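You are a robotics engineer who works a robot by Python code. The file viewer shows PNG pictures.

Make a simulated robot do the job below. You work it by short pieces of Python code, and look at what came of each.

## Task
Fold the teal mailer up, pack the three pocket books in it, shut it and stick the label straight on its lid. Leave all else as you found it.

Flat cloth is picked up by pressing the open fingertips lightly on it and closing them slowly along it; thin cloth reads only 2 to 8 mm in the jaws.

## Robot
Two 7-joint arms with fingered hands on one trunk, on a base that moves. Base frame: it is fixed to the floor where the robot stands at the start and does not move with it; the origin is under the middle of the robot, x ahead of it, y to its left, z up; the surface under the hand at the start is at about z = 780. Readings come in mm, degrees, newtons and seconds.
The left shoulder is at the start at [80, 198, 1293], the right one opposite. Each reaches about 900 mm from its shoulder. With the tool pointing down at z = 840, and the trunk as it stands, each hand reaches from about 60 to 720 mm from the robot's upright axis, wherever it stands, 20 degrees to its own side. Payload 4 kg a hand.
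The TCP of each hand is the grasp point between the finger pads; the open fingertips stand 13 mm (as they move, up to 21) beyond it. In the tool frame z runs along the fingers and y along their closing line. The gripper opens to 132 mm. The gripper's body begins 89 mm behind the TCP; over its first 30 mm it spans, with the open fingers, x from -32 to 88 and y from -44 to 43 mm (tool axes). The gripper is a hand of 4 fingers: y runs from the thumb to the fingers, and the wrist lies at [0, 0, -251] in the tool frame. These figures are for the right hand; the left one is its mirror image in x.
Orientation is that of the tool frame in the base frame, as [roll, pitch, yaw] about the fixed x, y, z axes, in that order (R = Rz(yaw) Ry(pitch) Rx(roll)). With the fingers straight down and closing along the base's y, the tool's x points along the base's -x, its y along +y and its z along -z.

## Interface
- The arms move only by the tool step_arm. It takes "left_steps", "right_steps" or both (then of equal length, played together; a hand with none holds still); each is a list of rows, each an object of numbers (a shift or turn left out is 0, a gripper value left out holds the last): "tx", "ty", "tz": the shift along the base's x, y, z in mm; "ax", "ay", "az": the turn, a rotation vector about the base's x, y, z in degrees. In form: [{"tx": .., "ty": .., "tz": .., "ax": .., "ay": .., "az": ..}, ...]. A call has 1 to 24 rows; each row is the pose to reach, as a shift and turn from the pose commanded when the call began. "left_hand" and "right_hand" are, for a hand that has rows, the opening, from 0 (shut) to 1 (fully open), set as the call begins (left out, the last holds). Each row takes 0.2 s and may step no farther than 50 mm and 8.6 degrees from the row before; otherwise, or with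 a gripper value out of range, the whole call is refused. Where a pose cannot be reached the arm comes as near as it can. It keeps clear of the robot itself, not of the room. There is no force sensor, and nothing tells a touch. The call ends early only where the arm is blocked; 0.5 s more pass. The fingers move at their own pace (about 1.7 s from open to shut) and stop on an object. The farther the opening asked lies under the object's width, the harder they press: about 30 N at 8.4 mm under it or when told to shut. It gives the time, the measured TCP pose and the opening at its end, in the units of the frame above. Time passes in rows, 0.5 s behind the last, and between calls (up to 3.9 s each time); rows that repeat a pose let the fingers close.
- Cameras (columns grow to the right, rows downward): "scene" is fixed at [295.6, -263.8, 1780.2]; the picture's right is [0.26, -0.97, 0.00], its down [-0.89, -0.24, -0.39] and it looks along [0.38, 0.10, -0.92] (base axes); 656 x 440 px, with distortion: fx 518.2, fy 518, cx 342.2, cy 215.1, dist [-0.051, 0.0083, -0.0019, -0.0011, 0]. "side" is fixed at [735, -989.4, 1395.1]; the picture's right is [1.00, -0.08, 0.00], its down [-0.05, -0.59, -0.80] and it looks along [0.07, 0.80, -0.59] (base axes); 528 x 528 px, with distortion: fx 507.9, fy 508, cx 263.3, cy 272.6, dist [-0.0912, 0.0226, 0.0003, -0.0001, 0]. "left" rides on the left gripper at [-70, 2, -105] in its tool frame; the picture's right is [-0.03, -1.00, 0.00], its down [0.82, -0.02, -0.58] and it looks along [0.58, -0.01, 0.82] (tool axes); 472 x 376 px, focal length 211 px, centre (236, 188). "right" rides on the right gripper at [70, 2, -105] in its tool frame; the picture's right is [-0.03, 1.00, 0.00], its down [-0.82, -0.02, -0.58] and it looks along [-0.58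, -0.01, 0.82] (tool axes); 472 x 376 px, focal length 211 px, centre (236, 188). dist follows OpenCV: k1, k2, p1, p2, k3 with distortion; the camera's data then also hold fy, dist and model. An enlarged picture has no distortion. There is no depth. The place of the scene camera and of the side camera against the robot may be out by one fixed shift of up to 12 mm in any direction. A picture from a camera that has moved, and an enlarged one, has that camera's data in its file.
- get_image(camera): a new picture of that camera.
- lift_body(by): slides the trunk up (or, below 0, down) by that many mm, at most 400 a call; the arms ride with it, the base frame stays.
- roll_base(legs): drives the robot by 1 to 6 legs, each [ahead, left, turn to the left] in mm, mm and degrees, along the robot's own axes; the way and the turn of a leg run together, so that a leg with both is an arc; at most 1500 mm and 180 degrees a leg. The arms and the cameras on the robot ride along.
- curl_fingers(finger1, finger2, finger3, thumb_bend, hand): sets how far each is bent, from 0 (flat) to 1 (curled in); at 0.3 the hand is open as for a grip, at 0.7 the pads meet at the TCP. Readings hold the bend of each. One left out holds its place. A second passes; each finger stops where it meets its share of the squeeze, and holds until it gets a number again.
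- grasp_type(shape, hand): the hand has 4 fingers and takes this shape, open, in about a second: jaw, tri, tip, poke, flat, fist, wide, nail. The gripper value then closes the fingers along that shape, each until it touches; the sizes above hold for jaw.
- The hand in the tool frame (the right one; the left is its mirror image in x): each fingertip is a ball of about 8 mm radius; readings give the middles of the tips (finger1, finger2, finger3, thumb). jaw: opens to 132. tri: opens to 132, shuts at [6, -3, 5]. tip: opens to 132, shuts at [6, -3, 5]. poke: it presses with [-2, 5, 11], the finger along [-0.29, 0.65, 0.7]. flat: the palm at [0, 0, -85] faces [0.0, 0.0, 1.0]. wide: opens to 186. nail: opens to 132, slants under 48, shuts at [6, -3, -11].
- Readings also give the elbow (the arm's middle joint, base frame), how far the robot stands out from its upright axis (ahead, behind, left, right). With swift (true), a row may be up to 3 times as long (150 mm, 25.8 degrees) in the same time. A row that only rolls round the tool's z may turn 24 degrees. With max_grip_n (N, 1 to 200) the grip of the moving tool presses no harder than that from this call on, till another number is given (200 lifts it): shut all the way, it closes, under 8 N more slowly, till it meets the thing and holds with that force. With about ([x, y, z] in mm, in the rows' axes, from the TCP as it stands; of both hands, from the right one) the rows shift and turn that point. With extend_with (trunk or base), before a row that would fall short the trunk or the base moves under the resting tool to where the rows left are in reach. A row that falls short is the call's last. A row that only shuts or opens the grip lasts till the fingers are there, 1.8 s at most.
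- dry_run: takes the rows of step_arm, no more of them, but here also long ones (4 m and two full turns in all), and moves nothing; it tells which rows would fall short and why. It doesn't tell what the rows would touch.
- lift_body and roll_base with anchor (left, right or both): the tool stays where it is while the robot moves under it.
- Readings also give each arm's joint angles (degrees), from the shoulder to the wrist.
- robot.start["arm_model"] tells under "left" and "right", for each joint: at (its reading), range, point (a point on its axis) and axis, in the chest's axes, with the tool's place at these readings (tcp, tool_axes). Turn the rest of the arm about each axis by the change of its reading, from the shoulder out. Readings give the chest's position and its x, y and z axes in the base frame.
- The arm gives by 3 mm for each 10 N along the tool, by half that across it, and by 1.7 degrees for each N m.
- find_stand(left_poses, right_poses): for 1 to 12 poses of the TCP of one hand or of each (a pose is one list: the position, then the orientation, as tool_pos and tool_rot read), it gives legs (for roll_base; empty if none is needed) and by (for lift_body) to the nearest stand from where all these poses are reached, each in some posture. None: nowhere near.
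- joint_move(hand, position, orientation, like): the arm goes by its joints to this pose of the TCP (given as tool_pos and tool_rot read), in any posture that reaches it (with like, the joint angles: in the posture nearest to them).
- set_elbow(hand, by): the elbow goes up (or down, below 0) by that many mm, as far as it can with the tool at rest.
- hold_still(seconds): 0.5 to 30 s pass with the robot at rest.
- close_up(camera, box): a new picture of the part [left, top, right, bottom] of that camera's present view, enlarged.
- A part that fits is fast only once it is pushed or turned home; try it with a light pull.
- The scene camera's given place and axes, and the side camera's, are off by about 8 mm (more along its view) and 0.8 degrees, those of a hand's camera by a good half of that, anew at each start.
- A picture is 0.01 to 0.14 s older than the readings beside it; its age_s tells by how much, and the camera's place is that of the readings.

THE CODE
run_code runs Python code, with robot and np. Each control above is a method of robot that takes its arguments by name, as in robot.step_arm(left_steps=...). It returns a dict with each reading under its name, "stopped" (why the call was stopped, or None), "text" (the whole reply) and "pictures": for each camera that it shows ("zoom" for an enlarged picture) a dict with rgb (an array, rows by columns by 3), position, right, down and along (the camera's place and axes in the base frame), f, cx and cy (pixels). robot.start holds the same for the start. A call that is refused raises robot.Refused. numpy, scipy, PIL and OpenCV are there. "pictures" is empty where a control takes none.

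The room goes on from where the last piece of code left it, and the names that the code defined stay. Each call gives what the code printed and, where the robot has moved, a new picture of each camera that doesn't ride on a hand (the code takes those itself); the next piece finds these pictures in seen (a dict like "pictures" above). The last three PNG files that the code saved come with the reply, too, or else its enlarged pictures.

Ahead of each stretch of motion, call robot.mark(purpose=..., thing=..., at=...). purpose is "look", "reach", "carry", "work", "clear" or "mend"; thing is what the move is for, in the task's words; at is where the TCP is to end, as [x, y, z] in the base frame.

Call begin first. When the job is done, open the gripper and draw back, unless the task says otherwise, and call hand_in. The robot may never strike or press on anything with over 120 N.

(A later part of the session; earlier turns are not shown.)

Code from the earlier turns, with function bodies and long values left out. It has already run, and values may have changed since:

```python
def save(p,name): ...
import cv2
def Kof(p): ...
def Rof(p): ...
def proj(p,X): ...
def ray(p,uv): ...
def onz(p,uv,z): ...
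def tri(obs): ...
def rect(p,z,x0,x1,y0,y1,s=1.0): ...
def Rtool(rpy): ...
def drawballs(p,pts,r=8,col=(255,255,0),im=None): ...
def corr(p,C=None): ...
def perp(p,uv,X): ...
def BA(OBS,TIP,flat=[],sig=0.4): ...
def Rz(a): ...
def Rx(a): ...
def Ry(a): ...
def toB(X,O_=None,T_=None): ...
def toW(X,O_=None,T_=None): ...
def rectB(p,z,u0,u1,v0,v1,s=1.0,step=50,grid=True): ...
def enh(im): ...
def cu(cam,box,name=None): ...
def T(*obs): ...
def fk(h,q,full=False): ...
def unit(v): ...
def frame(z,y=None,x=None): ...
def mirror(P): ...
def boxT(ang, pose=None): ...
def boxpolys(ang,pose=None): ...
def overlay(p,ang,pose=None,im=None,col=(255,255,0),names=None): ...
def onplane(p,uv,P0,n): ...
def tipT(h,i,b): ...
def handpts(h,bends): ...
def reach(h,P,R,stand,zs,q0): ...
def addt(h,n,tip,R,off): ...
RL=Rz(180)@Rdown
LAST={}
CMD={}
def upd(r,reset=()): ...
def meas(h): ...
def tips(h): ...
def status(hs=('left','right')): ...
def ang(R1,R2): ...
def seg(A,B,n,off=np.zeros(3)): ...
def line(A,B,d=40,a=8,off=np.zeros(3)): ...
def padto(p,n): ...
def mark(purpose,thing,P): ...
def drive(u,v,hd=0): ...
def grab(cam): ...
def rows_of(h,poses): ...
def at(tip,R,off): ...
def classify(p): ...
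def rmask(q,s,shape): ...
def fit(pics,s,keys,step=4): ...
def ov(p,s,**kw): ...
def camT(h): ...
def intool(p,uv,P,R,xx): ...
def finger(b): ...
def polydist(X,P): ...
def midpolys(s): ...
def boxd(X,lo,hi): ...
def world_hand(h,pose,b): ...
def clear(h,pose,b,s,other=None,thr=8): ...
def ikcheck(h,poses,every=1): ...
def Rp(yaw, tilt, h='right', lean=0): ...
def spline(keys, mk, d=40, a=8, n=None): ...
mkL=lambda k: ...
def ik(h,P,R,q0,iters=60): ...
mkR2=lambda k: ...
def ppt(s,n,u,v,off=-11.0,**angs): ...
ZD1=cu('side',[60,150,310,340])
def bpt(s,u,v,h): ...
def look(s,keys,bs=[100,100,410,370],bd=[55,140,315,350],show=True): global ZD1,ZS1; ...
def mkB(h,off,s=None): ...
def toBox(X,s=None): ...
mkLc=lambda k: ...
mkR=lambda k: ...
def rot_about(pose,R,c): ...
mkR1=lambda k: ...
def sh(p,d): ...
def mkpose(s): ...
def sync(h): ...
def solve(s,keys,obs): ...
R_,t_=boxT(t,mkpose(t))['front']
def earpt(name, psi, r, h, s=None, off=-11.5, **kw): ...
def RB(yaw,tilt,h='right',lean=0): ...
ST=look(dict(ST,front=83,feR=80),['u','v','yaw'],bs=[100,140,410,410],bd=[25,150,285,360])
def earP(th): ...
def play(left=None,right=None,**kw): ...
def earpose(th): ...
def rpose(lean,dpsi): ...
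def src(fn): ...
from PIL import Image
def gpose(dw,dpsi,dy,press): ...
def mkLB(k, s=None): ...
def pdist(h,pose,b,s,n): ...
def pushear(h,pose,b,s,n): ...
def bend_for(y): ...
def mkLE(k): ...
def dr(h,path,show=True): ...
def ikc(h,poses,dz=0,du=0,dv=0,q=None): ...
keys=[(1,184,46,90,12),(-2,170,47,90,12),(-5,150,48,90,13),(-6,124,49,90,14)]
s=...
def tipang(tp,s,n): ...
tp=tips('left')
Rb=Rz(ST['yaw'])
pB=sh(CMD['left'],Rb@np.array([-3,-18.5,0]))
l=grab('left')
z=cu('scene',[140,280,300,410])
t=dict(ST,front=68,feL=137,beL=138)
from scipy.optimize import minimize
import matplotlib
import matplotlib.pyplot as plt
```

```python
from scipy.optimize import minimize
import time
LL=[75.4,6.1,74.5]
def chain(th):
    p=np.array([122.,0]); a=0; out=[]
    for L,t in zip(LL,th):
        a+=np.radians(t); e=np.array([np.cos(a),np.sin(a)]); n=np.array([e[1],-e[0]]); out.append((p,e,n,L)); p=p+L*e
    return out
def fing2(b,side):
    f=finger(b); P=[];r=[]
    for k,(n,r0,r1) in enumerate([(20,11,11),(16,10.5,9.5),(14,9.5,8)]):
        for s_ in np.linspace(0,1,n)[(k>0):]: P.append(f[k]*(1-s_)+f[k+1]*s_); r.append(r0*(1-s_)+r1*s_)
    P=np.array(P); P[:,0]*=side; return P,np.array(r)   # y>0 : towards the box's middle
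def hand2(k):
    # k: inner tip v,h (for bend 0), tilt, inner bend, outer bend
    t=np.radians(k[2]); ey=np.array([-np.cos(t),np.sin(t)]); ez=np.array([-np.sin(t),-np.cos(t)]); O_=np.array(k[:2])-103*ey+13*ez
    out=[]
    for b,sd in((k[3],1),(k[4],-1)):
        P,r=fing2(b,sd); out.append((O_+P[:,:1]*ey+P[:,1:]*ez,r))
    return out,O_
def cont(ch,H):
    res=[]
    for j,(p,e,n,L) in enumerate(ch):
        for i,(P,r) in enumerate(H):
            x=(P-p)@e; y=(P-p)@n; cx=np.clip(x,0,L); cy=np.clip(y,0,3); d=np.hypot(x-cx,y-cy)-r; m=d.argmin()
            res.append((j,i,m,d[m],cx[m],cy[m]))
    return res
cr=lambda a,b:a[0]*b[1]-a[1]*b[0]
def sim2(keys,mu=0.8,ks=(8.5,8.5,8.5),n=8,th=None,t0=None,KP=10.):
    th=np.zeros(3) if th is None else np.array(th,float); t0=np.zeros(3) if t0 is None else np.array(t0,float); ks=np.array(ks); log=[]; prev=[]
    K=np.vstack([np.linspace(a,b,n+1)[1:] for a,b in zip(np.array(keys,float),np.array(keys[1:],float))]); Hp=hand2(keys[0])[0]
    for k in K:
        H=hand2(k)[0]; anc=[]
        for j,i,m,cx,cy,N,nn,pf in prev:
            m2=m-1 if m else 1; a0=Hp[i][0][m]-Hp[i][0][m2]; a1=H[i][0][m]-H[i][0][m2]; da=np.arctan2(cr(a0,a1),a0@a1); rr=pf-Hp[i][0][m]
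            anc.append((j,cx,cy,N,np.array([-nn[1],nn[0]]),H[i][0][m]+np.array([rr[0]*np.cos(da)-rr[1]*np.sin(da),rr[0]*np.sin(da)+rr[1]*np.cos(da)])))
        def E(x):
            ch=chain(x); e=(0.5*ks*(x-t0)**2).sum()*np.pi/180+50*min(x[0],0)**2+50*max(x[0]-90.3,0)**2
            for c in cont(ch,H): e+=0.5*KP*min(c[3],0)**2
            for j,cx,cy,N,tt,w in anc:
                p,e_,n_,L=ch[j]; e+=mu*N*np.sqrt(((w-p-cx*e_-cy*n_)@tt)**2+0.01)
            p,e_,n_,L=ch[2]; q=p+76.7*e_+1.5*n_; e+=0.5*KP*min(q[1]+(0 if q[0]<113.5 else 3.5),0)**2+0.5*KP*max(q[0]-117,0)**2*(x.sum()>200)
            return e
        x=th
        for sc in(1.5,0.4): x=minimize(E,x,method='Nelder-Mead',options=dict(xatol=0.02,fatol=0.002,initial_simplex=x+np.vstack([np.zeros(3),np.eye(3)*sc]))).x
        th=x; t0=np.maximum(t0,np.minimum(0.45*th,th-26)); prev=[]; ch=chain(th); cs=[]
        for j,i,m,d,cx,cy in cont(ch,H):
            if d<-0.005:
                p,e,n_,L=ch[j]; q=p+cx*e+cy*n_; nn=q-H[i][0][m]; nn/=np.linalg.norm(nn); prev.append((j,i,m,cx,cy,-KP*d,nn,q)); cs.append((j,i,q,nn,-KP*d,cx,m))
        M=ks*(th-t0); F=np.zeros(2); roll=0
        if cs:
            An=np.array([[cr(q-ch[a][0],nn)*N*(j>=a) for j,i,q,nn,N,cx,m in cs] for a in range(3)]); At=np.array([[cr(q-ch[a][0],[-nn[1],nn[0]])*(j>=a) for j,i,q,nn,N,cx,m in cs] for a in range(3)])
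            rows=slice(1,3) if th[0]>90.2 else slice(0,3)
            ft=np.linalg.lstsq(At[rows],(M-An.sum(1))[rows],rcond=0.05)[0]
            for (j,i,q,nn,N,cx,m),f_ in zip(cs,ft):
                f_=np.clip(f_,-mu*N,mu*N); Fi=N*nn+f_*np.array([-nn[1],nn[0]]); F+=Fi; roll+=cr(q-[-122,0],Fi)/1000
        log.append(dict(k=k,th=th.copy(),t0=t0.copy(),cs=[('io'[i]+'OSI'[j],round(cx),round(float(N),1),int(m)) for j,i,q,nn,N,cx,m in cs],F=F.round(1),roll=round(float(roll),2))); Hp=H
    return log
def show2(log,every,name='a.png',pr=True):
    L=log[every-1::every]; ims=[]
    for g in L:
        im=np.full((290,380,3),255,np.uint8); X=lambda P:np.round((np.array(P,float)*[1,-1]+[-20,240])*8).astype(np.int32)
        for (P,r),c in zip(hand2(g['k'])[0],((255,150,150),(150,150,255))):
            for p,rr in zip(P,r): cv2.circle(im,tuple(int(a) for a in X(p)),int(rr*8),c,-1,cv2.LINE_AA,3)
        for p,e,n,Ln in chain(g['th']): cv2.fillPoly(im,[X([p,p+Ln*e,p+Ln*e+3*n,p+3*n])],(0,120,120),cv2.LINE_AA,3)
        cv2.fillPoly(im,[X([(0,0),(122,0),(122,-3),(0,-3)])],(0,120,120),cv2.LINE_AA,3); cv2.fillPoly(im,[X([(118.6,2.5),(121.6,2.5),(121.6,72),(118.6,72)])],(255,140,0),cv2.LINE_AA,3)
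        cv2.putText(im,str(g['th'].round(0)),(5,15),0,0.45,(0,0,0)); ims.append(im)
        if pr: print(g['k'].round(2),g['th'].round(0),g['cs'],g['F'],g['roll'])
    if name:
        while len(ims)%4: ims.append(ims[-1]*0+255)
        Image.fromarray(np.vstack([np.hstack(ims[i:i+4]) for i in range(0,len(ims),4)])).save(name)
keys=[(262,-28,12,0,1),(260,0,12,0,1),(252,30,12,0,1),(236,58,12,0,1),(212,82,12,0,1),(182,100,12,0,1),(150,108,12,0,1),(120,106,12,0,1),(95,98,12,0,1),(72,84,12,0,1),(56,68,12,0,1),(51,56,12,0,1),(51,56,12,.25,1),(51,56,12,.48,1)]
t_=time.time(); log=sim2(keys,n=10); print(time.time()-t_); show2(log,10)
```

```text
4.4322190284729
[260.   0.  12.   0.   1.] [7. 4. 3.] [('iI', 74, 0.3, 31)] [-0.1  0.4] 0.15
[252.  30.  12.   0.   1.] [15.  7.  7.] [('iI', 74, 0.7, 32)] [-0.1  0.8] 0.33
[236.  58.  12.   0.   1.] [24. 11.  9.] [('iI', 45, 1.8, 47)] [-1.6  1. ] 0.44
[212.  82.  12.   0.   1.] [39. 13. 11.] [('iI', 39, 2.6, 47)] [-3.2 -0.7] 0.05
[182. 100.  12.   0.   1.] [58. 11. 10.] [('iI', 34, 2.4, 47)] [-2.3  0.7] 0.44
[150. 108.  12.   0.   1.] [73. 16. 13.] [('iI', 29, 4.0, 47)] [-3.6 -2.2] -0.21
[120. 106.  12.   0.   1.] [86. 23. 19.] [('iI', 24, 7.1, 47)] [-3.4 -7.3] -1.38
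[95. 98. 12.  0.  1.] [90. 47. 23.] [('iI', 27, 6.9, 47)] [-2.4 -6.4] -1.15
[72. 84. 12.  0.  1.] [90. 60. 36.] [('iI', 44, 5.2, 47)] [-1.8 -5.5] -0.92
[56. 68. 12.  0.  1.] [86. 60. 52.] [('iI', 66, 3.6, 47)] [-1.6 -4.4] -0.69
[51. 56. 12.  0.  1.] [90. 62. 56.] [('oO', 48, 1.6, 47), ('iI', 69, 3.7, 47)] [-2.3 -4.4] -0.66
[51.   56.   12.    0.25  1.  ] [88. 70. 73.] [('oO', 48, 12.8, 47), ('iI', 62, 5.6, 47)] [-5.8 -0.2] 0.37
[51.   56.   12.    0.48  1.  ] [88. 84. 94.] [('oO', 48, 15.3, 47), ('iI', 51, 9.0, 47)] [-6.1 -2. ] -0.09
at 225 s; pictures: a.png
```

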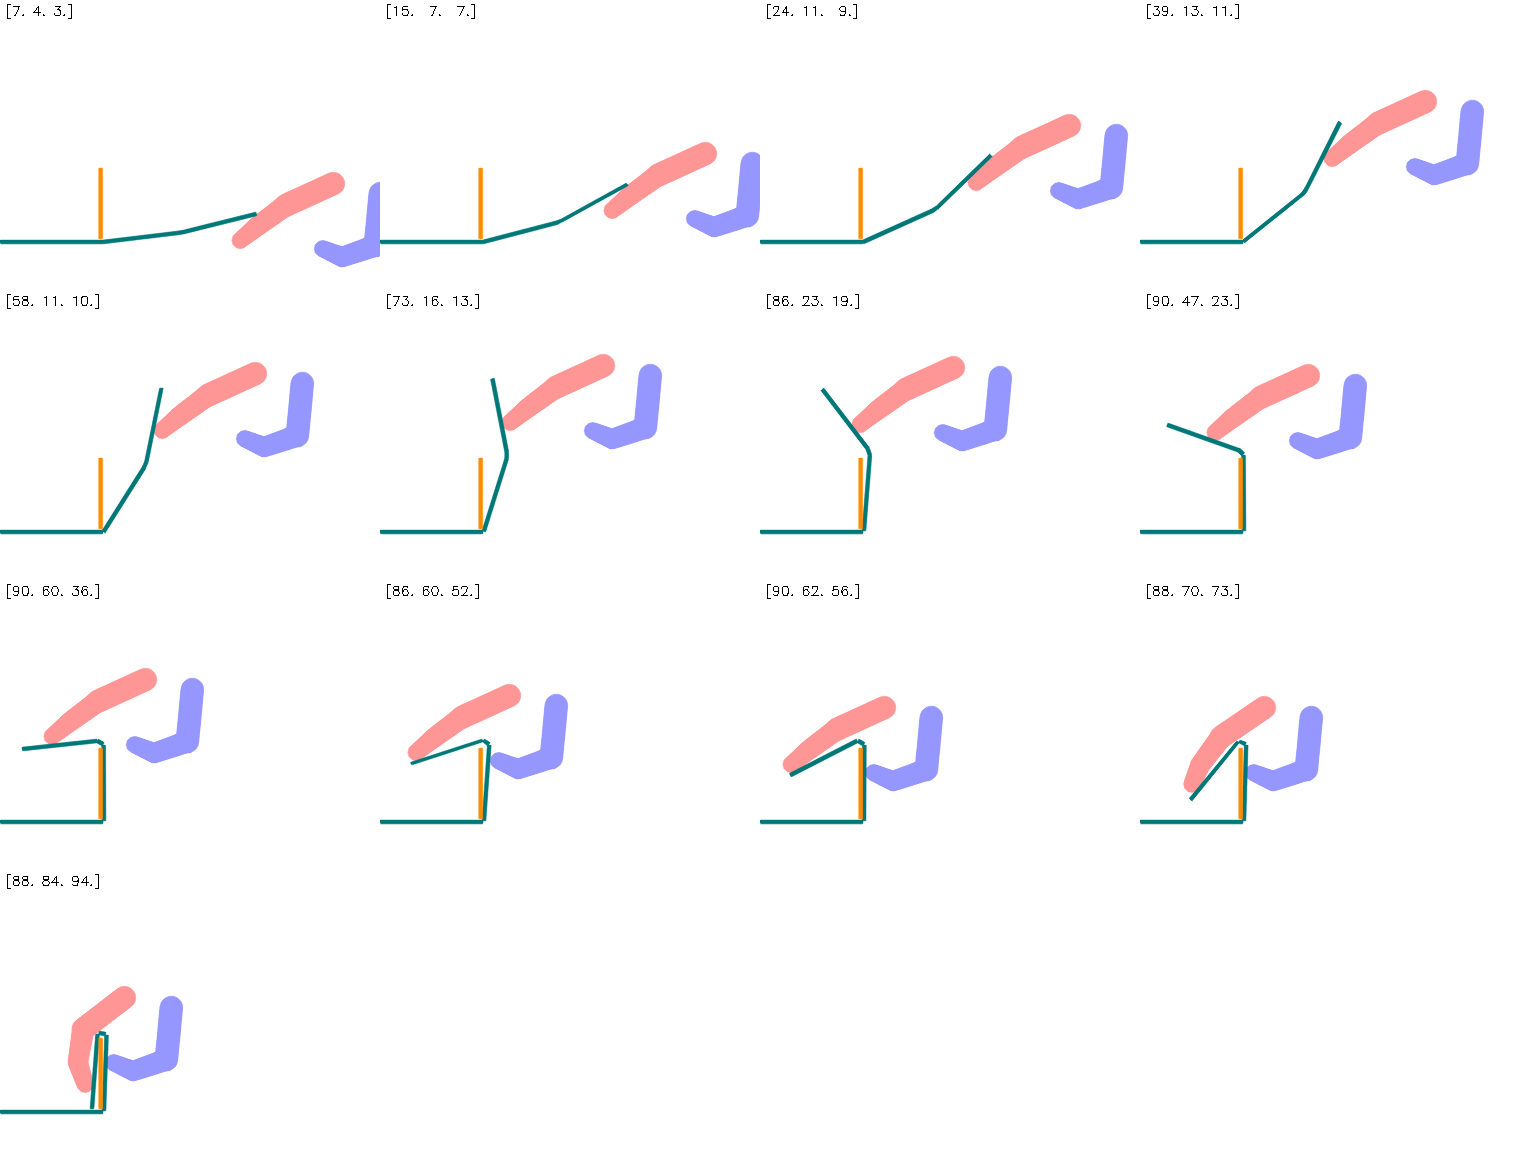

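```python
BI=0.1; TI=finger(BI)[-1]; print(TI)
def hand2(k):
    t=np.radians(k[2]); ey=np.array([-np.cos(t),np.sin(t)]); ez=np.array([-np.sin(t),-np.cos(t)]); O_=np.array(k[:2])-TI[0]*ey-TI[1]*ez
    out=[]
    for b,sd in((k[3],1),(k[4],-1)):
        P,r=fing2(b,sd); out.append((O_+P[:,:1]*ey+P[:,1:]*ez,r))
    return out,O_
keys=[(262,-30,20,BI,1),(260,0,20,BI,1),(252,30,20,BI,1),(236,58,20,BI,1),(212,82,20,BI,1),(182,100,20,BI,1),(150,109,20,BI,1),(120,108,20,BI,1),(98,99,20,BI,1),(80,86,20,BI,1),(66,70,19,BI,1),(59,54,16,BI,1),(59,54,16,.3,1),(59,54,16,.48,1)]
for mu,ks in((0.3,(8.5,8.5,8.5)),(1.2,(8.5,8.5,8.5)),(0.5,(8.5,4,4)),(0.5,(8.5,14,14)),(0.8,(8.5,8.5,8.5))):
    print(mu,ks); log=sim2(keys,mu=mu,ks=ks,n=10); show2(log,10,name='a.png' if mu==0.8 else None)
print(hand2(keys[-1])[0][1][0][-1],hand2(keys[-1])[0][0][0][-1])
```

```text
[93.53 -7.07]
0.3 (8.5, 8.5, 8.5)
[260.    0.   20.    0.1   1. ] [7. 4. 3.] [('iI', 74, 0.4, 31)] [-0.1  0.4] 0.15
[252.   30.   20.    0.1   1. ] [15.  8.  7.] [('iI', 74, 0.8, 31)] [-0.4  0.7] 0.3
[236.   58.   20.    0.1   1. ] [23. 11. 10.] [('iI', 67, 1.3, 34)] [-0.7  1.1] 0.48
[212.   82.   20.    0.1   1. ] [40. 11. 10.] [('iI', 39, 2.1, 47)] [-2.2  0.5] 0.34
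[182.  100.   20.    0.1   1. ] [58. 11.  9.] [('iI', 34, 2.4, 47)] [-2.2  0.8] 0.46
[150.  109.   20.    0.1   1. ] [74. 13. 11.] [('iI', 29, 3.1, 47)] [-3.2  0.2] 0.38
[120.  108.   20.    0.1   1. ] [89. 16. 13.] [('iI', 25, 4.3, 47)] [-3.8 -2. ] -0.07
[98.  99.  20.   0.1  1. ] [90. 43. 24.] [('iI', 25, 7.8, 47)] [-0.9 -8.1] -1.68
[80.  86.  20.   0.1  1. ] [85. 61. 37.] [('iI', 42, 6.0, 47)] [-1.4 -6.1] -1.12
[66.  70.  19.   0.1  1. ] [84. 61. 54.] [('oO', 62, 2.3, 47), ('iI', 59, 4.3, 47)] [-2.1 -4.1] -0.64
[59.  54.  16.   0.1  1. ] [90. 64. 59.] [('oO', 48, 4.5, 47), ('iI', 62, 4.5, 47)] [-3.2 -4.4] -0.65
[59.  54.  16.   0.3  1. ] [89. 73. 72.] [('oO', 49, 10.0, 47), ('iI', 58, 5.8, 47)] [-4.6 -2.4] -0.16
[59.   54.   16.    0.48  1.  ] [88. 86. 90.] [('oO', 49, 14.7, 47), ('iI', 48, 9.2, 47)] [-5.1  6.6] 2.05
1.2 (8.5, 8.5, 8.5)
[260.    0.   20.    0.1   1. ] [7. 4. 3.] [('iI', 74, 0.3, 31)] [0.1 0.4] 0.16
[252.   30.   20.    0.1   1. ] [15.  7.  7.] [('iI', 74, 0.7, 31)] [-0.   0.9] 0.34
[236.   58.   20.    0.1   1. ] [24. 11. 10.] [('iI', 67, 1.2, 34)] [-0.3  1.5] 0.56
[212.   82.   20.    0.1   1. ] [35. 17. 15.] [('iI', 40, 3.4, 47)] [-4.4 -1.9] -0.23
[182.  100.   20.    0.1   1. ] [51. 21. 18.] [('iI', 36, 4.6, 47)] [-4.6 -4.3] -0.81
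[150.  109.   20.    0.1   1. ] [67. 23. 21.] [('iI', 32, 5.7, 47)] [-4.  -5.5] -1.03
[120.  108.   20.    0.1   1. ] [81. 30. 22.] [('iI', 29, 6.8, 47)] [-3.2 -6.5] -1.2
[98.  99.  20.   0.1  1. ] [90. 45. 22.] [('iI', 25, 7.4, 47)] [-2.5 -7. ] -1.29
[80.  86.  20.   0.1  1. ] [90. 62. 32.] [('iI', 35, 6.2, 47)] [-4.3 -6.6] -0.99
[66.  70.  19.   0.1  1. ] [90. 61. 50.] [('iI', 50, 4.5, 47)] [-2.7 -5.9] -0.96
[59.  54.  16.   0.1  1. ] [90. 65. 57.] [('iI', 61, 4.2, 47)] [-1.3 -5.8] -1.02
[59.  54.  16.   0.3  1. ] [88. 69. 75.] [('oO', 49, 15.1, 47), ('iI', 59, 6.1, 47)] [-6.6  1.3] 0.71
[59.   54.   16.    0.48  1.  ] [88. 81. 95.] [('oO', 49, 16.8, 47), ('iI', 49, 9.2, 47)] [ -7.6 -13.8] -2.95
0.5 (8.5, 4, 4)
[260.    0.   20.    0.1   1. ] [5. 6. 5.] [('iI', 74, 0.3, 31)] [-0.1  0.3] 0.11
[252.   30.   20.    0.1   1. ] [11. 12. 11.] [('iI', 74, 0.6, 32)] [-0.2  0.6] 0.23
[236.   58.   20.    0.1   1. ] [19. 17. 15.] [('iI', 47, 1.3, 47)] [-0.7  1.1] 0.43
[212.   82.   20.    0.1   1. ] [30. 25. 22.] [('iI', 44, 2.0, 47)] [-1.8  0.8] 0.42
[182.  100.   20.    0.1   1. ] [43. 33. 23.] [('iI', 41, 2.2, 47)] [-2.2  0. ] 0.23
[150.  109.   20.    0.1   1. ] [54. 45. 25.] [('iI', 43, 2.3, 47)] [-2.5 -0.4] 0.16
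[120.  108.   20.    0.1   1. ] [37. 37. 28.] [] [0. 0.] 0.0
[98.  99.  20.   0.1  1. ] [32. 52. 41.] [('oI', 44, 2.1, 47)] [-1.5 -1.6] -0.32
[80.  86.  20.   0.1  1. ] [32. 70. 56.] [('oI', 19, 6.4, 34)] [-5.1 -4.8] -1.12
[66.  70.  19.   0.1  1. ] [21. 81. 71.] [('oI', 35, 4.4, 34)] [-2.7 -4.1] -1.03
[59.  54.  16.   0.1  1. ] [17. 86. 78.] [('oI', 41, 4.2, 34)] [-2.  -4.2] -1.09
[59.  54.  16.   0.3  1. ] [15. 85. 79.] [('oI', 42, 4.0, 34)] [-1.2 -4. ] -1.05
[59.   54.   16.    0.48  1.  ] [14. 84. 79.] [('oI', 43, 4.0, 34)] [-0.9 -3.9] -1.05
0.5 (8.5, 14, 14)
[260.    0.   20.    0.1   1. ] [8. 3. 2.] [('iI', 74, 0.4, 31)] [-0.1  0.4] 0.18
[252.   30.   20.    0.1   1. ] [17.  5.  5.] [('iI', 74, 0.9, 31)] [-0.3  0.9] 0.36
[236.   58.   20.    0.1   1. ] [27.  8.  7.] [('iI', 66, 1.5, 34)] [-0.7  1.3] 0.54
[212.   82.   20.    0.1   1. ] [43.  6.  6.] [('iI', 39, 2.0, 47)] [-2.1  0.5] 0.33
[182.  100.   20.    0.1   1. ] [60.  7.  6.] [('iI', 34, 2.4, 47)] [-2.1  1.3] 0.6
[150.  109.   20.    0.1   1. ] [77.  8.  7.] [('iI', 29, 3.1, 47)] [-3.1  0.9] 0.57
[120.  108.   20.    0.1   1. ] [90. 13. 10.] [('iI', 25, 5.8, 47)] [-5.6 -1.7] 0.18
[98.  99.  20.   0.1  1. ] [90. 42. 23.] [('iI', 25, 12.6, 47)] [ -2.6 -12.6] -2.49
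[80.  86.  20.   0.1  1. ] [90. 60. 33.] [('iI', 36, 10.7, 47)] [ -1.6 -10.8] -2.07
[66.  70.  19.   0.1  1. ] [90. 59. 52.] [('iI', 50, 7.9, 47)] [-0.1 -8.5] -1.61
[59.  54.  16.   0.1  1. ] [90. 64. 58.] [('iI', 61, 7.3, 47)] [ 1.8 -7.5] -1.47
[59.  54.  16.   0.3  1. ] [89. 72. 72.] [('oO', 49, 12.7, 47), ('iI', 59, 9.7, 47)] [-2.7 -2.8] -0.27
[59.   54.   16.    0.48  1.  ] [88. 85. 90.] [('oO', 49, 18.4, 47), ('iI', 49, 14.4, 47)] [-3.8 -5. ] -0.81
0.8 (8.5, 8.5, 8.5)
[260.    0.   20.    0.1   1. ] [7. 4. 3.] [('iI', 74, 0.3, 31)] [-0.   0.4] 0.16
[252.   30.   20.    0.1   1. ] [15.  7.  7.] [('iI', 74, 0.7, 31)] [-0.1  0.8] 0.33
[236.   58.   20.    0.1   1. ] [24. 11. 10.] [('iI', 67, 1.3, 34)] [-0.4  1.4] 0.54
[212.   82.   20.    0.1   1. ] [39. 13. 11.] [('iI', 39, 2.6, 47)] [-3.3 -0.7] 0.06
[182.  100.   20.    0.1   1. ] [57. 11. 10.] [('iI', 34, 2.4, 47)] [-2.3  0.6] 0.41
[150.  109.   20.    0.1   1. ] [73. 14. 12.] [('iI', 29, 3.4, 47)] [-3.3 -0.8] 0.14
[120.  108.   20.    0.1   1. ] [86. 20. 17.] [('iI', 25, 5.8, 47)] [-3.5 -5.3] -0.9
[98.  99.  20.   0.1  1. ] [90. 44. 23.] [('iI', 25, 7.4, 47)] [-2.7 -6.9] -1.25
[80.  86.  20.   0.1  1. ] [90. 61. 33.] [('iI', 36, 6.4, 47)] [-2.5 -6.6] -1.14
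[66.  70.  19.   0.1  1. ] [90. 60. 51.] [('iI', 50, 4.7, 47)] [-1.8 -5.7] -0.97
[59.  54.  16.   0.1  1. ] [90. 65. 58.] [('oO', 48, 1.6, 47), ('iI', 61, 4.3, 47)] [-2.  -5.3] -0.87
[59.  54.  16.   0.3  1. ] [89. 71. 73.] [('oO', 49, 12.8, 47), ('iI', 59, 6.0, 47)] [-5.7 -0.4] 0.31
[59.   54.   16.    0.48  1.  ] [88. 83. 92.] [('oO', 49, 15.5, 47), ('iI', 49, 9.0, 47)] [-6.4 -8.1] -1.58
[132.84  48.36] [103.    28.83]
at 225 s; pictures: a.png
```

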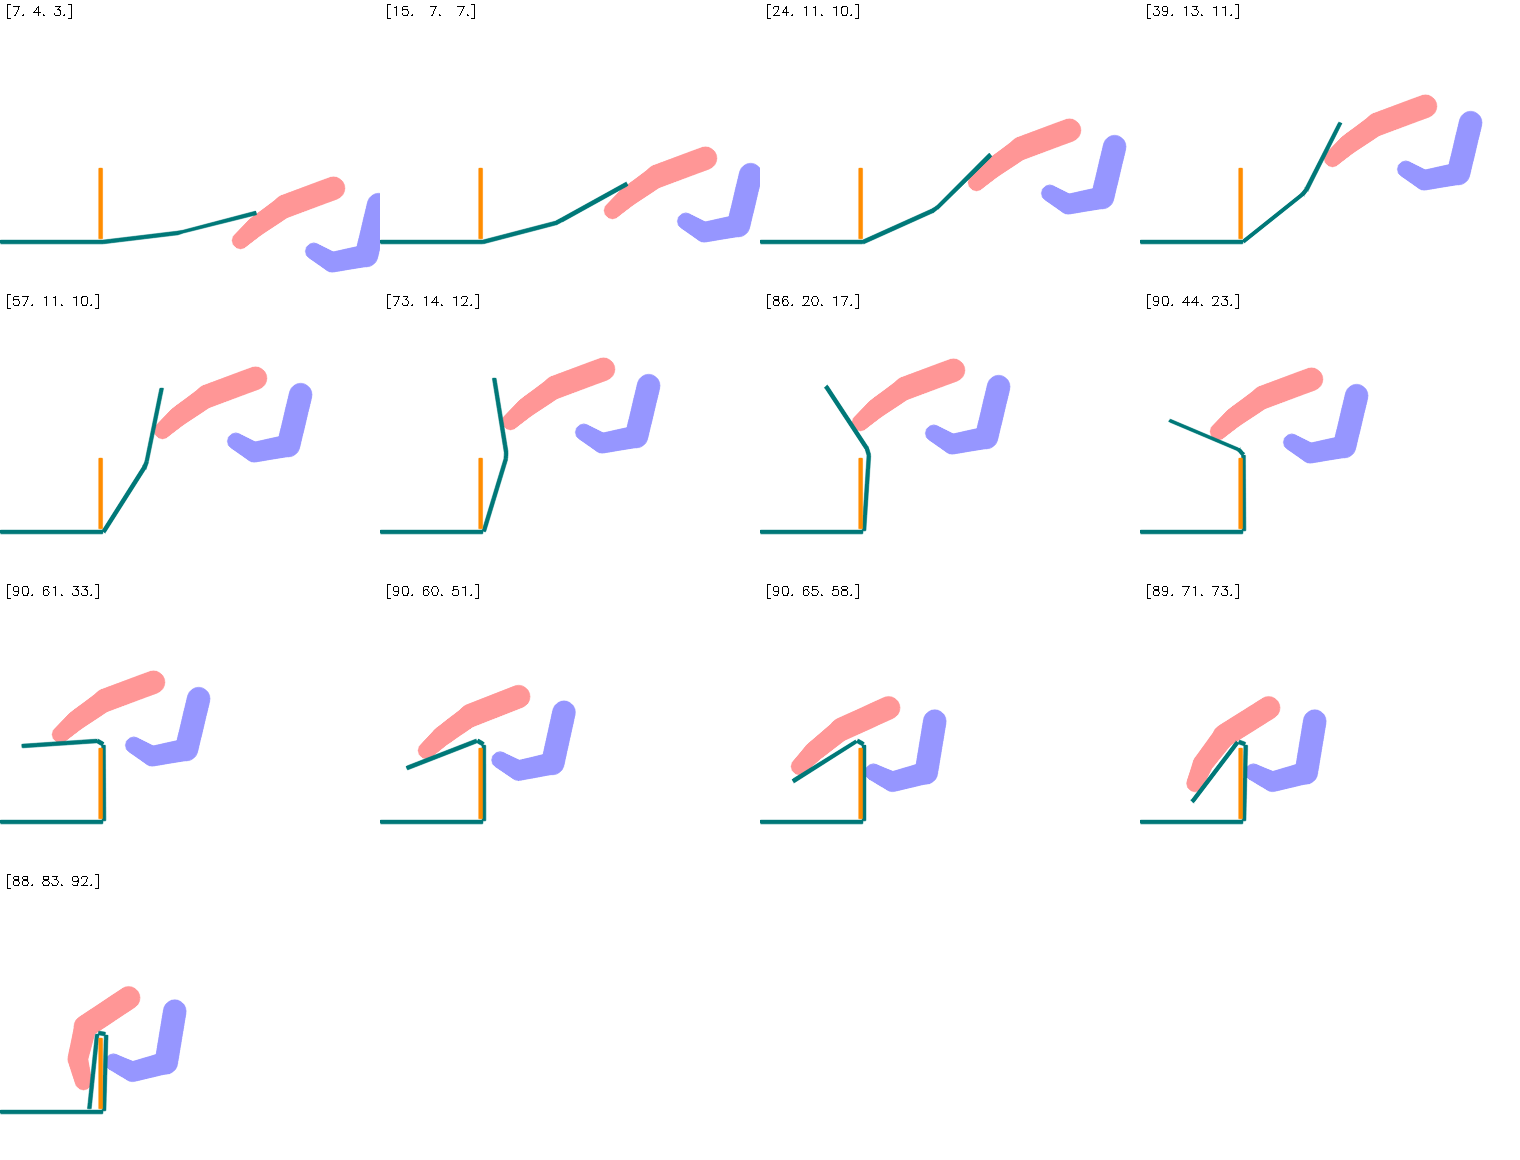

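```python
oI=np.array([0,TI[0],TI[1]]); UL=-8
def mkF(k,u=None): return at(bpt(ST,UL if u is None else u,k[0],k[1]),Rz(ST['yaw'])@Rx(-k[2])@RL,oI)
pU=mkF((305,5,20)); cU=toBox(pU[0]); print(cU)
c=toBox(CMD['left'][0]); print(c,ang(mkLE((*c,90,14))[1],CMD['left'][1]))
keysW=[(*c,90,14),(-5,165,52,90,12),(0,225,58,82,8),(6,290,50,50,10),(0,360,10,15,17),(*cU,0,20)]
pathW=spline(keysW,mkLE)
s1=dict(ST,front=80,feL=88,beL=88)
for p in pathW: print(toBox(p[0]).round(0),clear('left',p,[.27,.47,.48,.31],s1,thr=10))
bF=[BI,BI,1,1]
keysF=[(305,5,20),(296,-25,20),(275,-34,20),(263,-26,20),(260,0,20),(252,30,20),(236,58,20),(212,82,20),(182,100,20),(150,109,20),(120,108,20),(98,99,20),(80,86,20),(66,70,19),(59,54,16)]
pathF=[mkF(k) for k in keysF]
for p in pathF[:5]: print(clear('left',p,bF,s1,thr=10))
ikcheck('left',pathW+pathF,3)
dr('left',pathW+pathF[:7]); dr('left',pathW[::3]+pathF[::2])
```

```text
[ -8.   390.48 -33.63]
[ -8.47 106.66  49.  ] 0.19999999999999427
[ -6. 145.  51.] [('feL', 'tip1', -4.6), ('beL', 'tip2', -4.7)]
[ -4. 183.  54.] []
[ -0. 220.  58.] []
[  2. 245.  57.] []
[  4. 260.  56.] []
[  5. 273.  54.] []
[  6. 285.  51.] []
[  6. 300.  47.] []
[  5. 315.  41.] []
[  4. 330.  33.] []
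[  2. 345.  22.] []
[  0. 360.  10.] []
[ -3. 375.  -9.] []
[ -8. 390. -34.] []
[]
[]
[]
[('table', 'tip1', 8.1), ('inL', 'f0_1', -0.6)]
[('table', 'tip1', 7.3), ('inL', 'tip0', -8.0)]
  0 [ -5. -34.  64.  84. 140. 138. -23.] 0.0 0.0 elbow [-476.  204.  989.]
  3 [  9. -43.  74.  82. 132. 143. -28.] 0.0 0.0 elbow [-495.  206. 1007.]
  6 [ 19. -43.  73.  82. 134. 143. -14.] 0.0 0.0 elbow [-497.  206. 1006.]
  9 [ 31. -42.  69.  81. 138. 143.  -2.] 0.0 0.0 elbow [-498.  205.  999.]
  12 [ 43. -35.  59.  79. 144. 141.  10.] 0.0 0.0 elbow [-492.  210.  980.]
  15 [ 45. -20.  29.  91. 147. 138.  17.] 0.0 0.0 elbow [-492.  209.  938.]
  18 [ 39. -23.  31.  96. 145. 142.  22.] 0.0 0.0 elbow [-501.  202.  940.]
  21 [ 30. -43.  67.  86. 143. 146.  30.] 0.0 0.0 elbow [-507.  199.  994.]
  24 [ 11. -40.  64.  91. 144. 144.  50.] 0.0 0.0 elbow [-501.  205.  989.]
  27 [  0. -24.  39. 101. 145. 140.  63.] 0.0 0.0 elbow [-485.  206.  950.]
  28 [ -3. -24.  40.  99. 143. 138.  66.] 0.0 0.0 elbow [-482.  206.  951.]
21 every row is in reach
26 every row is in reach
at 225 s; pictures: scene, side
```

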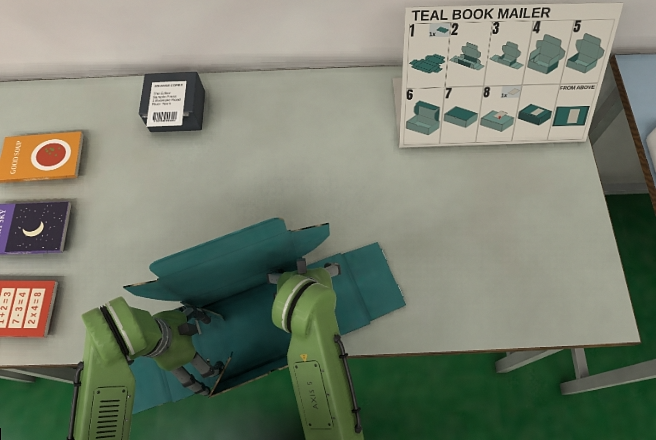

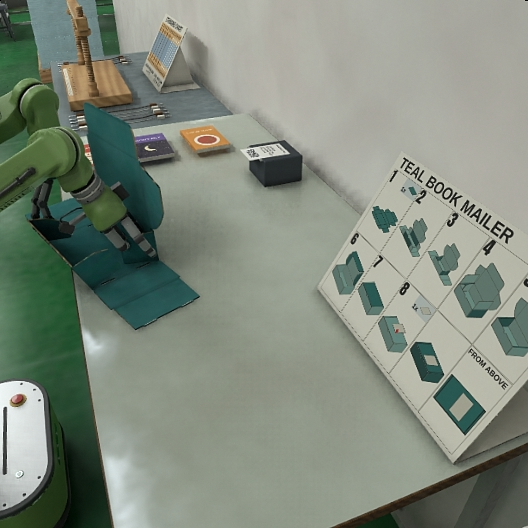

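```python
mark('reach','teal mailer: edge of the left side flap',pathW[-1][0])
play(left=pathW)
upd(robot.curl_fingers(hand='left',finger1=BI,finger2=BI,finger3=1.0,thumb_bend=1.0)); status()
s=look(dict(ST,front=80,feL=88,beL=88),['u','v','yaw','back','lid','front'],bs=[80,130,410,420],bd=[20,140,300,360],show=False)
z=cu('scene',[110,270,290,420]); Image.fromarray(np.vstack([z['rgb'],ov(z,s)])).save('a.png')
l=grab('left'); Image.fromarray(np.hstack([l['rgb'],ov(l,s)])).resize((1416,564)).save('c.png')
```

```text
STOPPED stopped in row 5 (left hand): the arm was blocked (arm near the robot's body); the commanded pose is now the measured one
Traceback (most recent call last):
  File "code113", line 3, in <module>
    play(left=pathW)
    ~~~~^^^^^^^^^^^^
  File "code73", line 9, in play
    return _play(**out,**kw)
  File "code55", line 28, in play
    raise RuntimeError('call ended early')
RuntimeError: call ended early
at 226 s; pictures: scene, side
```

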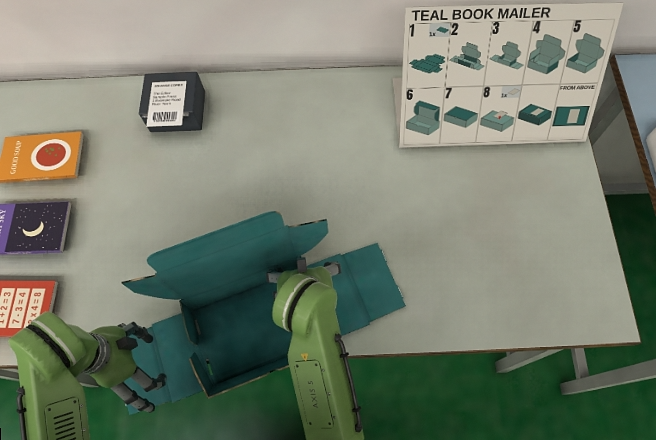

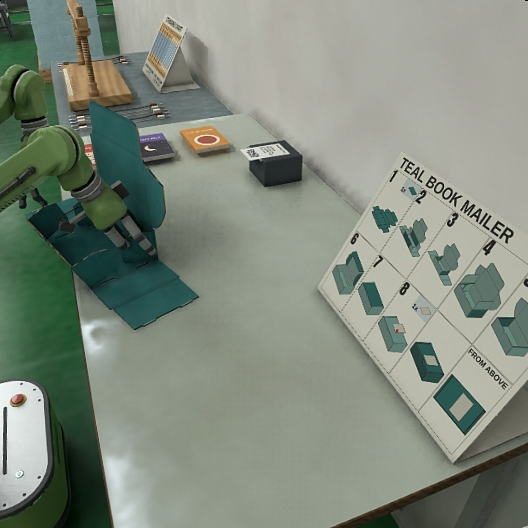

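```python
CMD['right']=sync('right'); CMD['left']=sync('left'); status()
s=look(dict(ST,front=76,feL=88,beL=88),['u','v','yaw','back','lid','front'],bs=[80,130,410,420],bd=[20,140,300,360],show=False)
z=cu('scene',[110,270,290,420]); Image.fromarray(np.vstack([z['rgb'],ov(z,s)])).save('a.png')
l=grab('left'); Image.fromarray(np.hstack([l['rgb'],ov(l,s)])).resize((1416,564)).save('c.png')
print({k:v for k,v in LAST.items() if 'elbow' in k or 'stand' in k or 'lift' in k or 'trunk' in k or 'heading' in k}); print(list(LAST))
chk=[pathW[4],pathW[8],pathW[-1],pathF[2],pathF[7],pathF[8],pathF[9],pathF[11],pathF[-1]]
for du,dz,dv in((0,0,0),(0,40,0),(-50,0,0),(-50,20,0),(-80,0,0)):
    print('du,dz,dv',du,dz,dv); ikc('left',chk,dz,du,dv); ikc('right',[CMD['right']],dz,du,dv)
```

```text
left P [-179.5  189.   840.7] err [1.1 0.1 0.4] roterr [ 0.  -0.1 -0.1] gap 139.6 bend [0.27, 0.5, 0.52, 0.31] 
  q [3.8, -41.1, 72.5, 82.0, 133.0, 143.3, -31.4] 
  tips [[-257.9, 170.9, 835.1], [-208.9, 155.1, 837.8], [-138.3, 186.8, 833.7], [-116.6, 238.3, 832.6]]
right P [ -35.3 -100.2  837.3] err [1.6 0.3 2.5] roterr [1.  0.1 0.1] gap 0.0 bend [0.62, 0.47, 0.47, 0.8] 
  q [-11.5, -22.6, 58.2, 76.8, 145.9, 104.9, 62.8] 
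  tips [[-52.3, -79.0, 828.5], [-21.8, -52.9, 842.0], [-12.6, -143.7, 838.6], [-57.0, -92.7, 835.5]]
t 226.3 chest [-574.2    9.5 1251.4]
{'u': -107.17, 'v': -5.81, 'yaw': 19.45, 'front': 77.1, 'beR': 118, 'feR': 90, 'back': 91.17, 'lid': -1.59, 'feL': 88, 'beL': 88, 'wL': -10}
{'left_elbow': [22.6, 44.5, 1001.3], 'right_elbow': [186.3, -306.4, 980.6], 'trunk travel left (down, up)': [-661.0, 179.0], 'robot x, y, heading': [-6.6, -167.9, 17.2], 'stands out': [576.0, 275.0, 287.0, 278.0]}
['stopped', 'time_s', 'left_tool_pos', 'left_tool_rot', 'left_finger_gap', 'left_shape', 'left_bend', 'left_fingertips', 'left_joint angles', 'left_elbow', 'right_tool_pos', 'right_tool_rot', 'right_finger_gap', 'right_shape', 'right_bend', 'right_fingertips', 'right_joint angles', 'right_elbow', 'trunk travel left (down, up)', 'robot x, y, heading', 'stands out', 'chest position', 'chest axes', 'arm_model', "left joints allow a turn about the tool's z of", "right joints allow a turn about the tool's z of", 'right hand out of reach, approached as far as the arm can', 'stopped in row 9 (right hand)', 'taken', 'stopped in row 5 (left hand)']
du,dz,dv 0 0 0
  [-194.  236.  839.] [ 13. -44.  75.  82. 132. 144. -24.] 0.0 0.0 elbow [-495.  207. 1005.]
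  [-212.  289.  824.] [ 26. -43.  72.  81. 136. 144.  -6.] 0.0 0.0 elbow [-498.  205. 1000.]
  [-250.  355.  749.] [ 47. -31.  52.  80. 145. 140.  14.] 0.0 0.0 elbow [-489.  213.  964.]
  [-239.  327.  710.] [ 42. -12.  11. 103. 146. 139.  20.] 0.0 0.0 elbow [-498.  204.  919.]
  [-218.  267.  826.] [ 30. -44.  68.  85. 143. 146.  29.] 0.0 0.0 elbow [-507.  200.  993.]
  [-207.  239.  844.] [ 24. -45.  71.  87. 142. 147.  35.] 0.0 0.0 elbow [-508.  201.  997.]
  [-197.  209.  853.] [ 17. -44.  70.  89. 143. 147.  42.] 0.0 0.0 elbow [-505.  204.  995.]
  [-179.  160.  843.] [  7. -37.  60.  93. 145. 143.  56.] 0.0 0.0 elbow [-496.  207.  976.]
  [-166.  126.  804.] [ -3. -25.  43.  97. 143. 138.  66.] 0.0 0.0 elbow [-482.  206.  951.]
  [ -37. -101.  835.] [-12.  -2.  19. 104. 138. 118.  56.] 0.0 0.0 elbow [-418. -172.  934.]
du,dz,dv 0 40 0
  [-194.  236.  839.] [ 13. -39.  62.  86. 136. 138. -20.] 0.0 0.0 elbow [-499.  206. 1021.]
  [-212.  289.  824.] [ 26. -37.  58.  86. 140. 139.  -3.] 0.0 0.0 elbow [-500.  204. 1013.]
  [-250.  355.  749.] [ 47. -16.  22.  94. 145. 139.  15.] 0.0 0.0 elbow [-490.  213.  967.]
  [-239.  327.  710.] [ 42.  -7.  -0. 102. 153. 128.  26.] 0.0 0.0 elbow [-499.  204.  954.]
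  [-218.  267.  826.] [ 30. -35.  51.  92. 145. 143.  31.] 0.0 0.0 elbow [-509.  199. 1002.]
  [-207.  239.  844.] [ 24. -37.  54.  93. 145. 143.  38.] 0.0 0.0 elbow [-510.  200. 1007.]
  [-197.  209.  853.] [ 17. -36.  53.  96. 145. 143.  45.] 0.0 0.0 elbow [-508.  203. 1005.]
  [-179.  160.  843.] [  7. -25.  36. 104. 146. 141.  57.] 0.0 0.0 elbow [-497.  207.  982.]
  [-166.  126.  804.] [ -3.  -9.   9. 113. 145. 135.  68.] 0.0 0.0 elbow [-484.  206.  957.]
  [ -37. -101.  835.] [-12.  -3.  17. 101. 143. 108.  62.] 0.0 0.0 elbow [-432. -175.  969.]
du,dz,dv -50 0 0
  [-194.  236.  839.] [ 11. -33.  76.  69. 134. 141. -20.] 0.0 0.0 elbow [-499.  216. 1011.]
  [-212.  289.  824.] [ 23. -34.  73.  70. 138. 140.   0.] 0.0 0.0 elbow [-507.  223. 1005.]
  [-250.  355.  749.] [ 41. -19.  43.  79. 146. 140.  21.] 0.0 0.0 elbow [-511.  236.  954.]
  [-239.  327.  710.] [ 36.  -1.   2. 101. 149. 136.  28.] 0.0 0.0 elbow [-516.  228.  916.]
  [-218.  267.  826.] [ 25. -34.  68.  76. 145. 143.  36.] 0.0 0.0 elbow [-518.  220.  994.]
  [-207.  239.  844.] [ 20. -35.  71.  76. 145. 144.  41.] 0.0 0.0 elbow [-515.  218.  999.]
  [-197.  209.  853.] [ 15. -34.  70.  77. 145. 143.  47.] 0.0 0.0 elbow [-510.  216.  999.]
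  [-179.  160.  843.] [  6. -26.  59.  82. 146. 141.  58.] 0.0 0.0 elbow [-497.  212.  980.]
  [-166.  126.  804.] [ -3. -14.  40.  89. 143. 137.  66.] 0.0 0.0 elbow [-482.  204.  953.]
  [ -37. -101.  835.] [-11.  10.  11.  98. 140. 115.  56.] 0.0 0.0 elbow [-424. -166.  943.]
du,dz,dv -50 20 0
  [-194.  236.  839.] [ 11. -32.  71.  70. 137. 137. -18.] 0.0 0.0 elbow [-501.  215. 1021.]
  [-212.  289.  824.] [ 23. -31.  67.  72. 140. 138.   2.] 0.0 0.0 elbow [-508.  222. 1012.]
  [-250.  355.  749.] [ 41. -11.  27.  87. 146. 140.  21.] 0.0 0.0 elbow [-511.  236.  954.]
  [-239.  327.  710.] [ 36.  -0.  -0.  99. 152. 130.  31.] 0.0 0.0 elbow [-517.  227.  935.]
  [-218.  267.  826.] [ 25. -30.  59.  80. 146. 142.  37.] 0.0 0.0 elbow [-518.  219.  997.]
  [-207.  239.  844.] [ 20. -32.  63.  80. 146. 142.  42.] 0.0 0.0 elbow [-516.  217. 1004.]
  [-197.  209.  853.] [ 15. -30.  62.  81. 146. 142.  48.] 0.0 0.0 elbow [-511.  216. 1003.]
  [-179.  160.  843.] [  6. -21.  48.  89. 146. 140.  58.] 0.0 0.0 elbow [-498.  212.  981.]
  [-166.  126.  804.] [ -3.  -6.  22.  98. 144. 137.  66.] 0.0 0.0 elbow [-482.  204.  953.]
  [ -37. -101.  835.] [-11.   4.  21.  90. 144. 108.  60.] 0.0 0.0 elbow [-433. -167.  967.]
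du,dz,dv -80 0 0
  [-194.  236.  839.] [ 10. -26.  75.  62. 136. 139. -18.] 0.0 0.0 elbow [-501.  220. 1016.]
  [-212.  289.  824.] [ 21. -27.  71.  64. 140. 139.   3.] 0.0 0.0 elbow [-511.  231. 1008.]
  [-250.  355.  749.] [ 38. -11.  35.  80. 146. 140.  24.] 0.0 0.0 elbow [-520.  249.  948.]
  [-239.  327.  710.] [ 33.   4.   1.  97. 151. 134.  32.] 0.0 0.0 elbow [-525.  240.  919.]
  [-218.  267.  826.] [ 23. -27.  66.  71. 146. 141.  39.] 0.0 0.0 elbow [-522.  230.  993.]
  [-207.  239.  844.] [ 19. -28.  69.  71. 146. 142.  44.] 0.0 0.0 elbow [-518.  226. 1000.]
  [-197.  209.  853.] [ 13. -26.  68.  71. 146. 142.  49.] 0.0 0.0 elbow [-512.  222. 1001.]
  [-179.  160.  843.] [  5. -18.  56.  78. 146. 140.  58.] 0.0 0.0 elbow [-498.  214.  980.]
  [-166.  126.  804.] [ -2.  -6.  34.  86. 144. 137.  66.] 0.0 0.0 elbow [-483.  203.  953.]
  [ -37. -101.  835.] [-10.  11.  19.  86. 143. 110.  58.] 0.0 0.0 elbow [-431. -163.  959.]
at 226 s; pictures: scene, side, a.png, c.png
```

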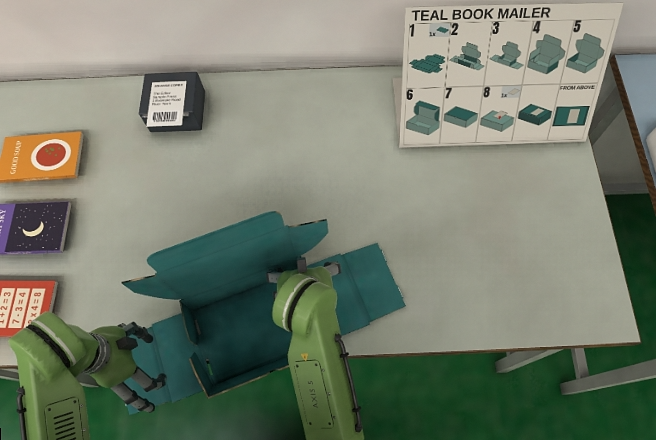

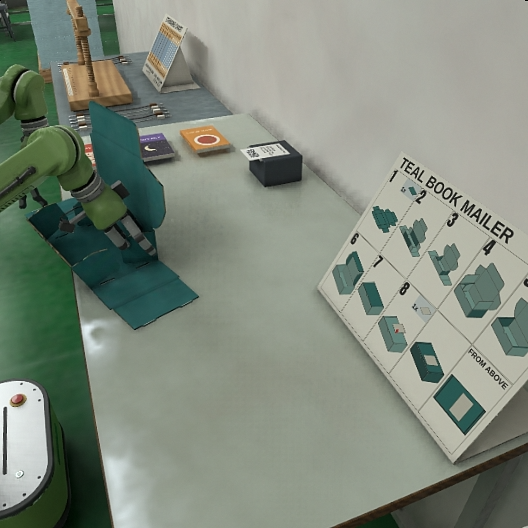

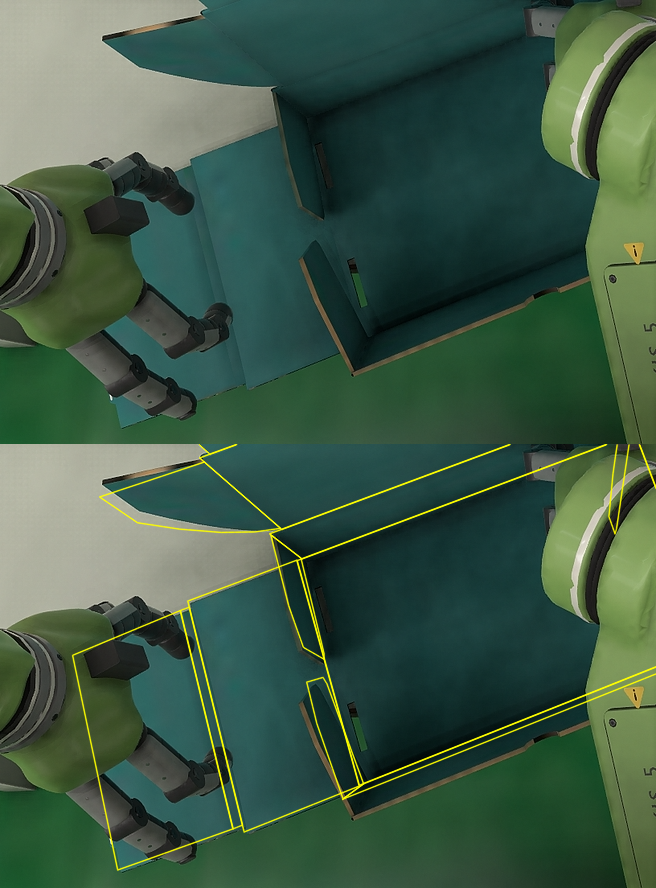

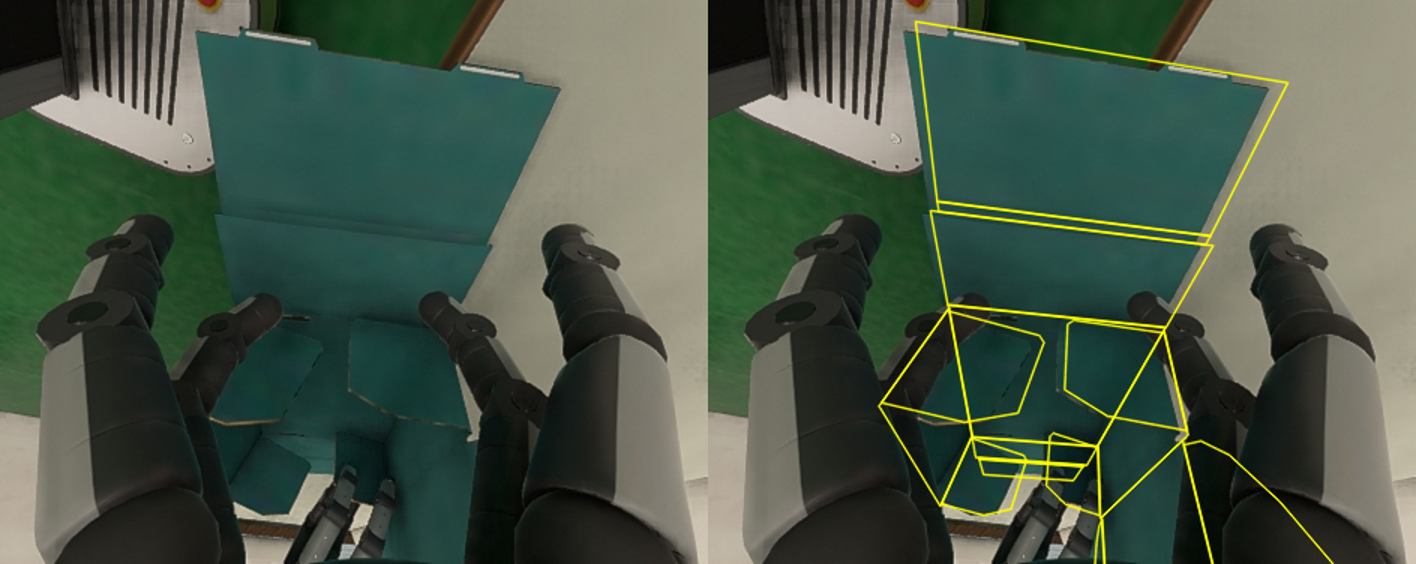

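```python
k=1/1.5
s=solve(s,['u','v','yaw'],[(l,(196*k,31*k),'inL',-71.2,276.7,0),(l,(561*k,88*k),'inL',71.2,276.7,0),(l,(215*k,213*k),'outL',-78.4,197.4,0),(l,(493*k,245*k),'outL',78.4,197.4,0),(ZD1,(343,350),'inR',71.2,-276.7,0),(ZD1,(223,411),'inR',-71.2,-276.7,0)])
s=solve(s,['front','feL'],[(z,(353,373),'feL',-150,118.6,-1.5),(z,(301,260),'feL',-134.3,190.5,-1.5),(z,(314,241),'feL',-85,190.5,-1.5)])
ST.update(s)
mark('reach','teal mailer: edge of the left side flap',pathW[-1][0])
r=upd(robot.roll_base(legs=[[-60,0,0]],anchor='right')); print(r['text'].split('time_s')[0])
CMD['right']=sync('right'); CMD['left']=sync('left'); status()
s=look(dict(ST),['u','v','yaw','back','lid'],bs=[80,130,410,420],bd=[20,140,300,360])
```

```text
{'u': -108.5, 'v': -9.5, 'yaw': 20.1} res [-1.3  0.4  1.2 -0.9 -0.4  1.4  1.4  1.4 -0.2  0.2 -0.   1. ]
{'front': 70.7, 'feL': 82.8} res [ 0.3 -0.6  0.7 -0.6  1.3  4.3]

left P [-241.   189.6  839.2] err [ 1.3 -0.1 -1.1] roterr [ 0.1 -0.2 -0.2] gap 139.5 bend [0.27, 0.5, 0.52, 0.31] 
  q [3.8, -41.1, 72.5, 82.1, 133.0, 143.2, -31.3] 
  tips [[-319.4, 171.4, 833.4], [-270.4, 155.6, 836.3], [-199.8, 187.4, 832.2], [-178.1, 238.8, 831.2]]
right P [ -36.6 -100.8  837.1] err [ 1.1 -1.  -0.3] roterr [ 0.7  0.2 -0. ] gap 0.0 bend [0.62, 0.47, 0.47, 0.8] 
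  q [-9.9, -8.4, 53.2, 65.5, 147.8, 101.9, 62.7] 
  tips [[-53.6, -79.6, 828.2], [-23.1, -53.4, 841.7], [-13.9, -144.2, 838.5], [-58.3, -93.2, 835.3]]
t 228.3 chest [-636.3   10.2 1251.7]
{'u': -108.14, 'v': -6.24, 'yaw': 19.24, 'front': 70.7, 'beR': 118, 'feR': 90, 'back': 91.25, 'lid': -0.76, 'feL': 82.8, 'beL': 88, 'wL': -10}
at 228 s; pictures: scene, side, a.png, b.png
```

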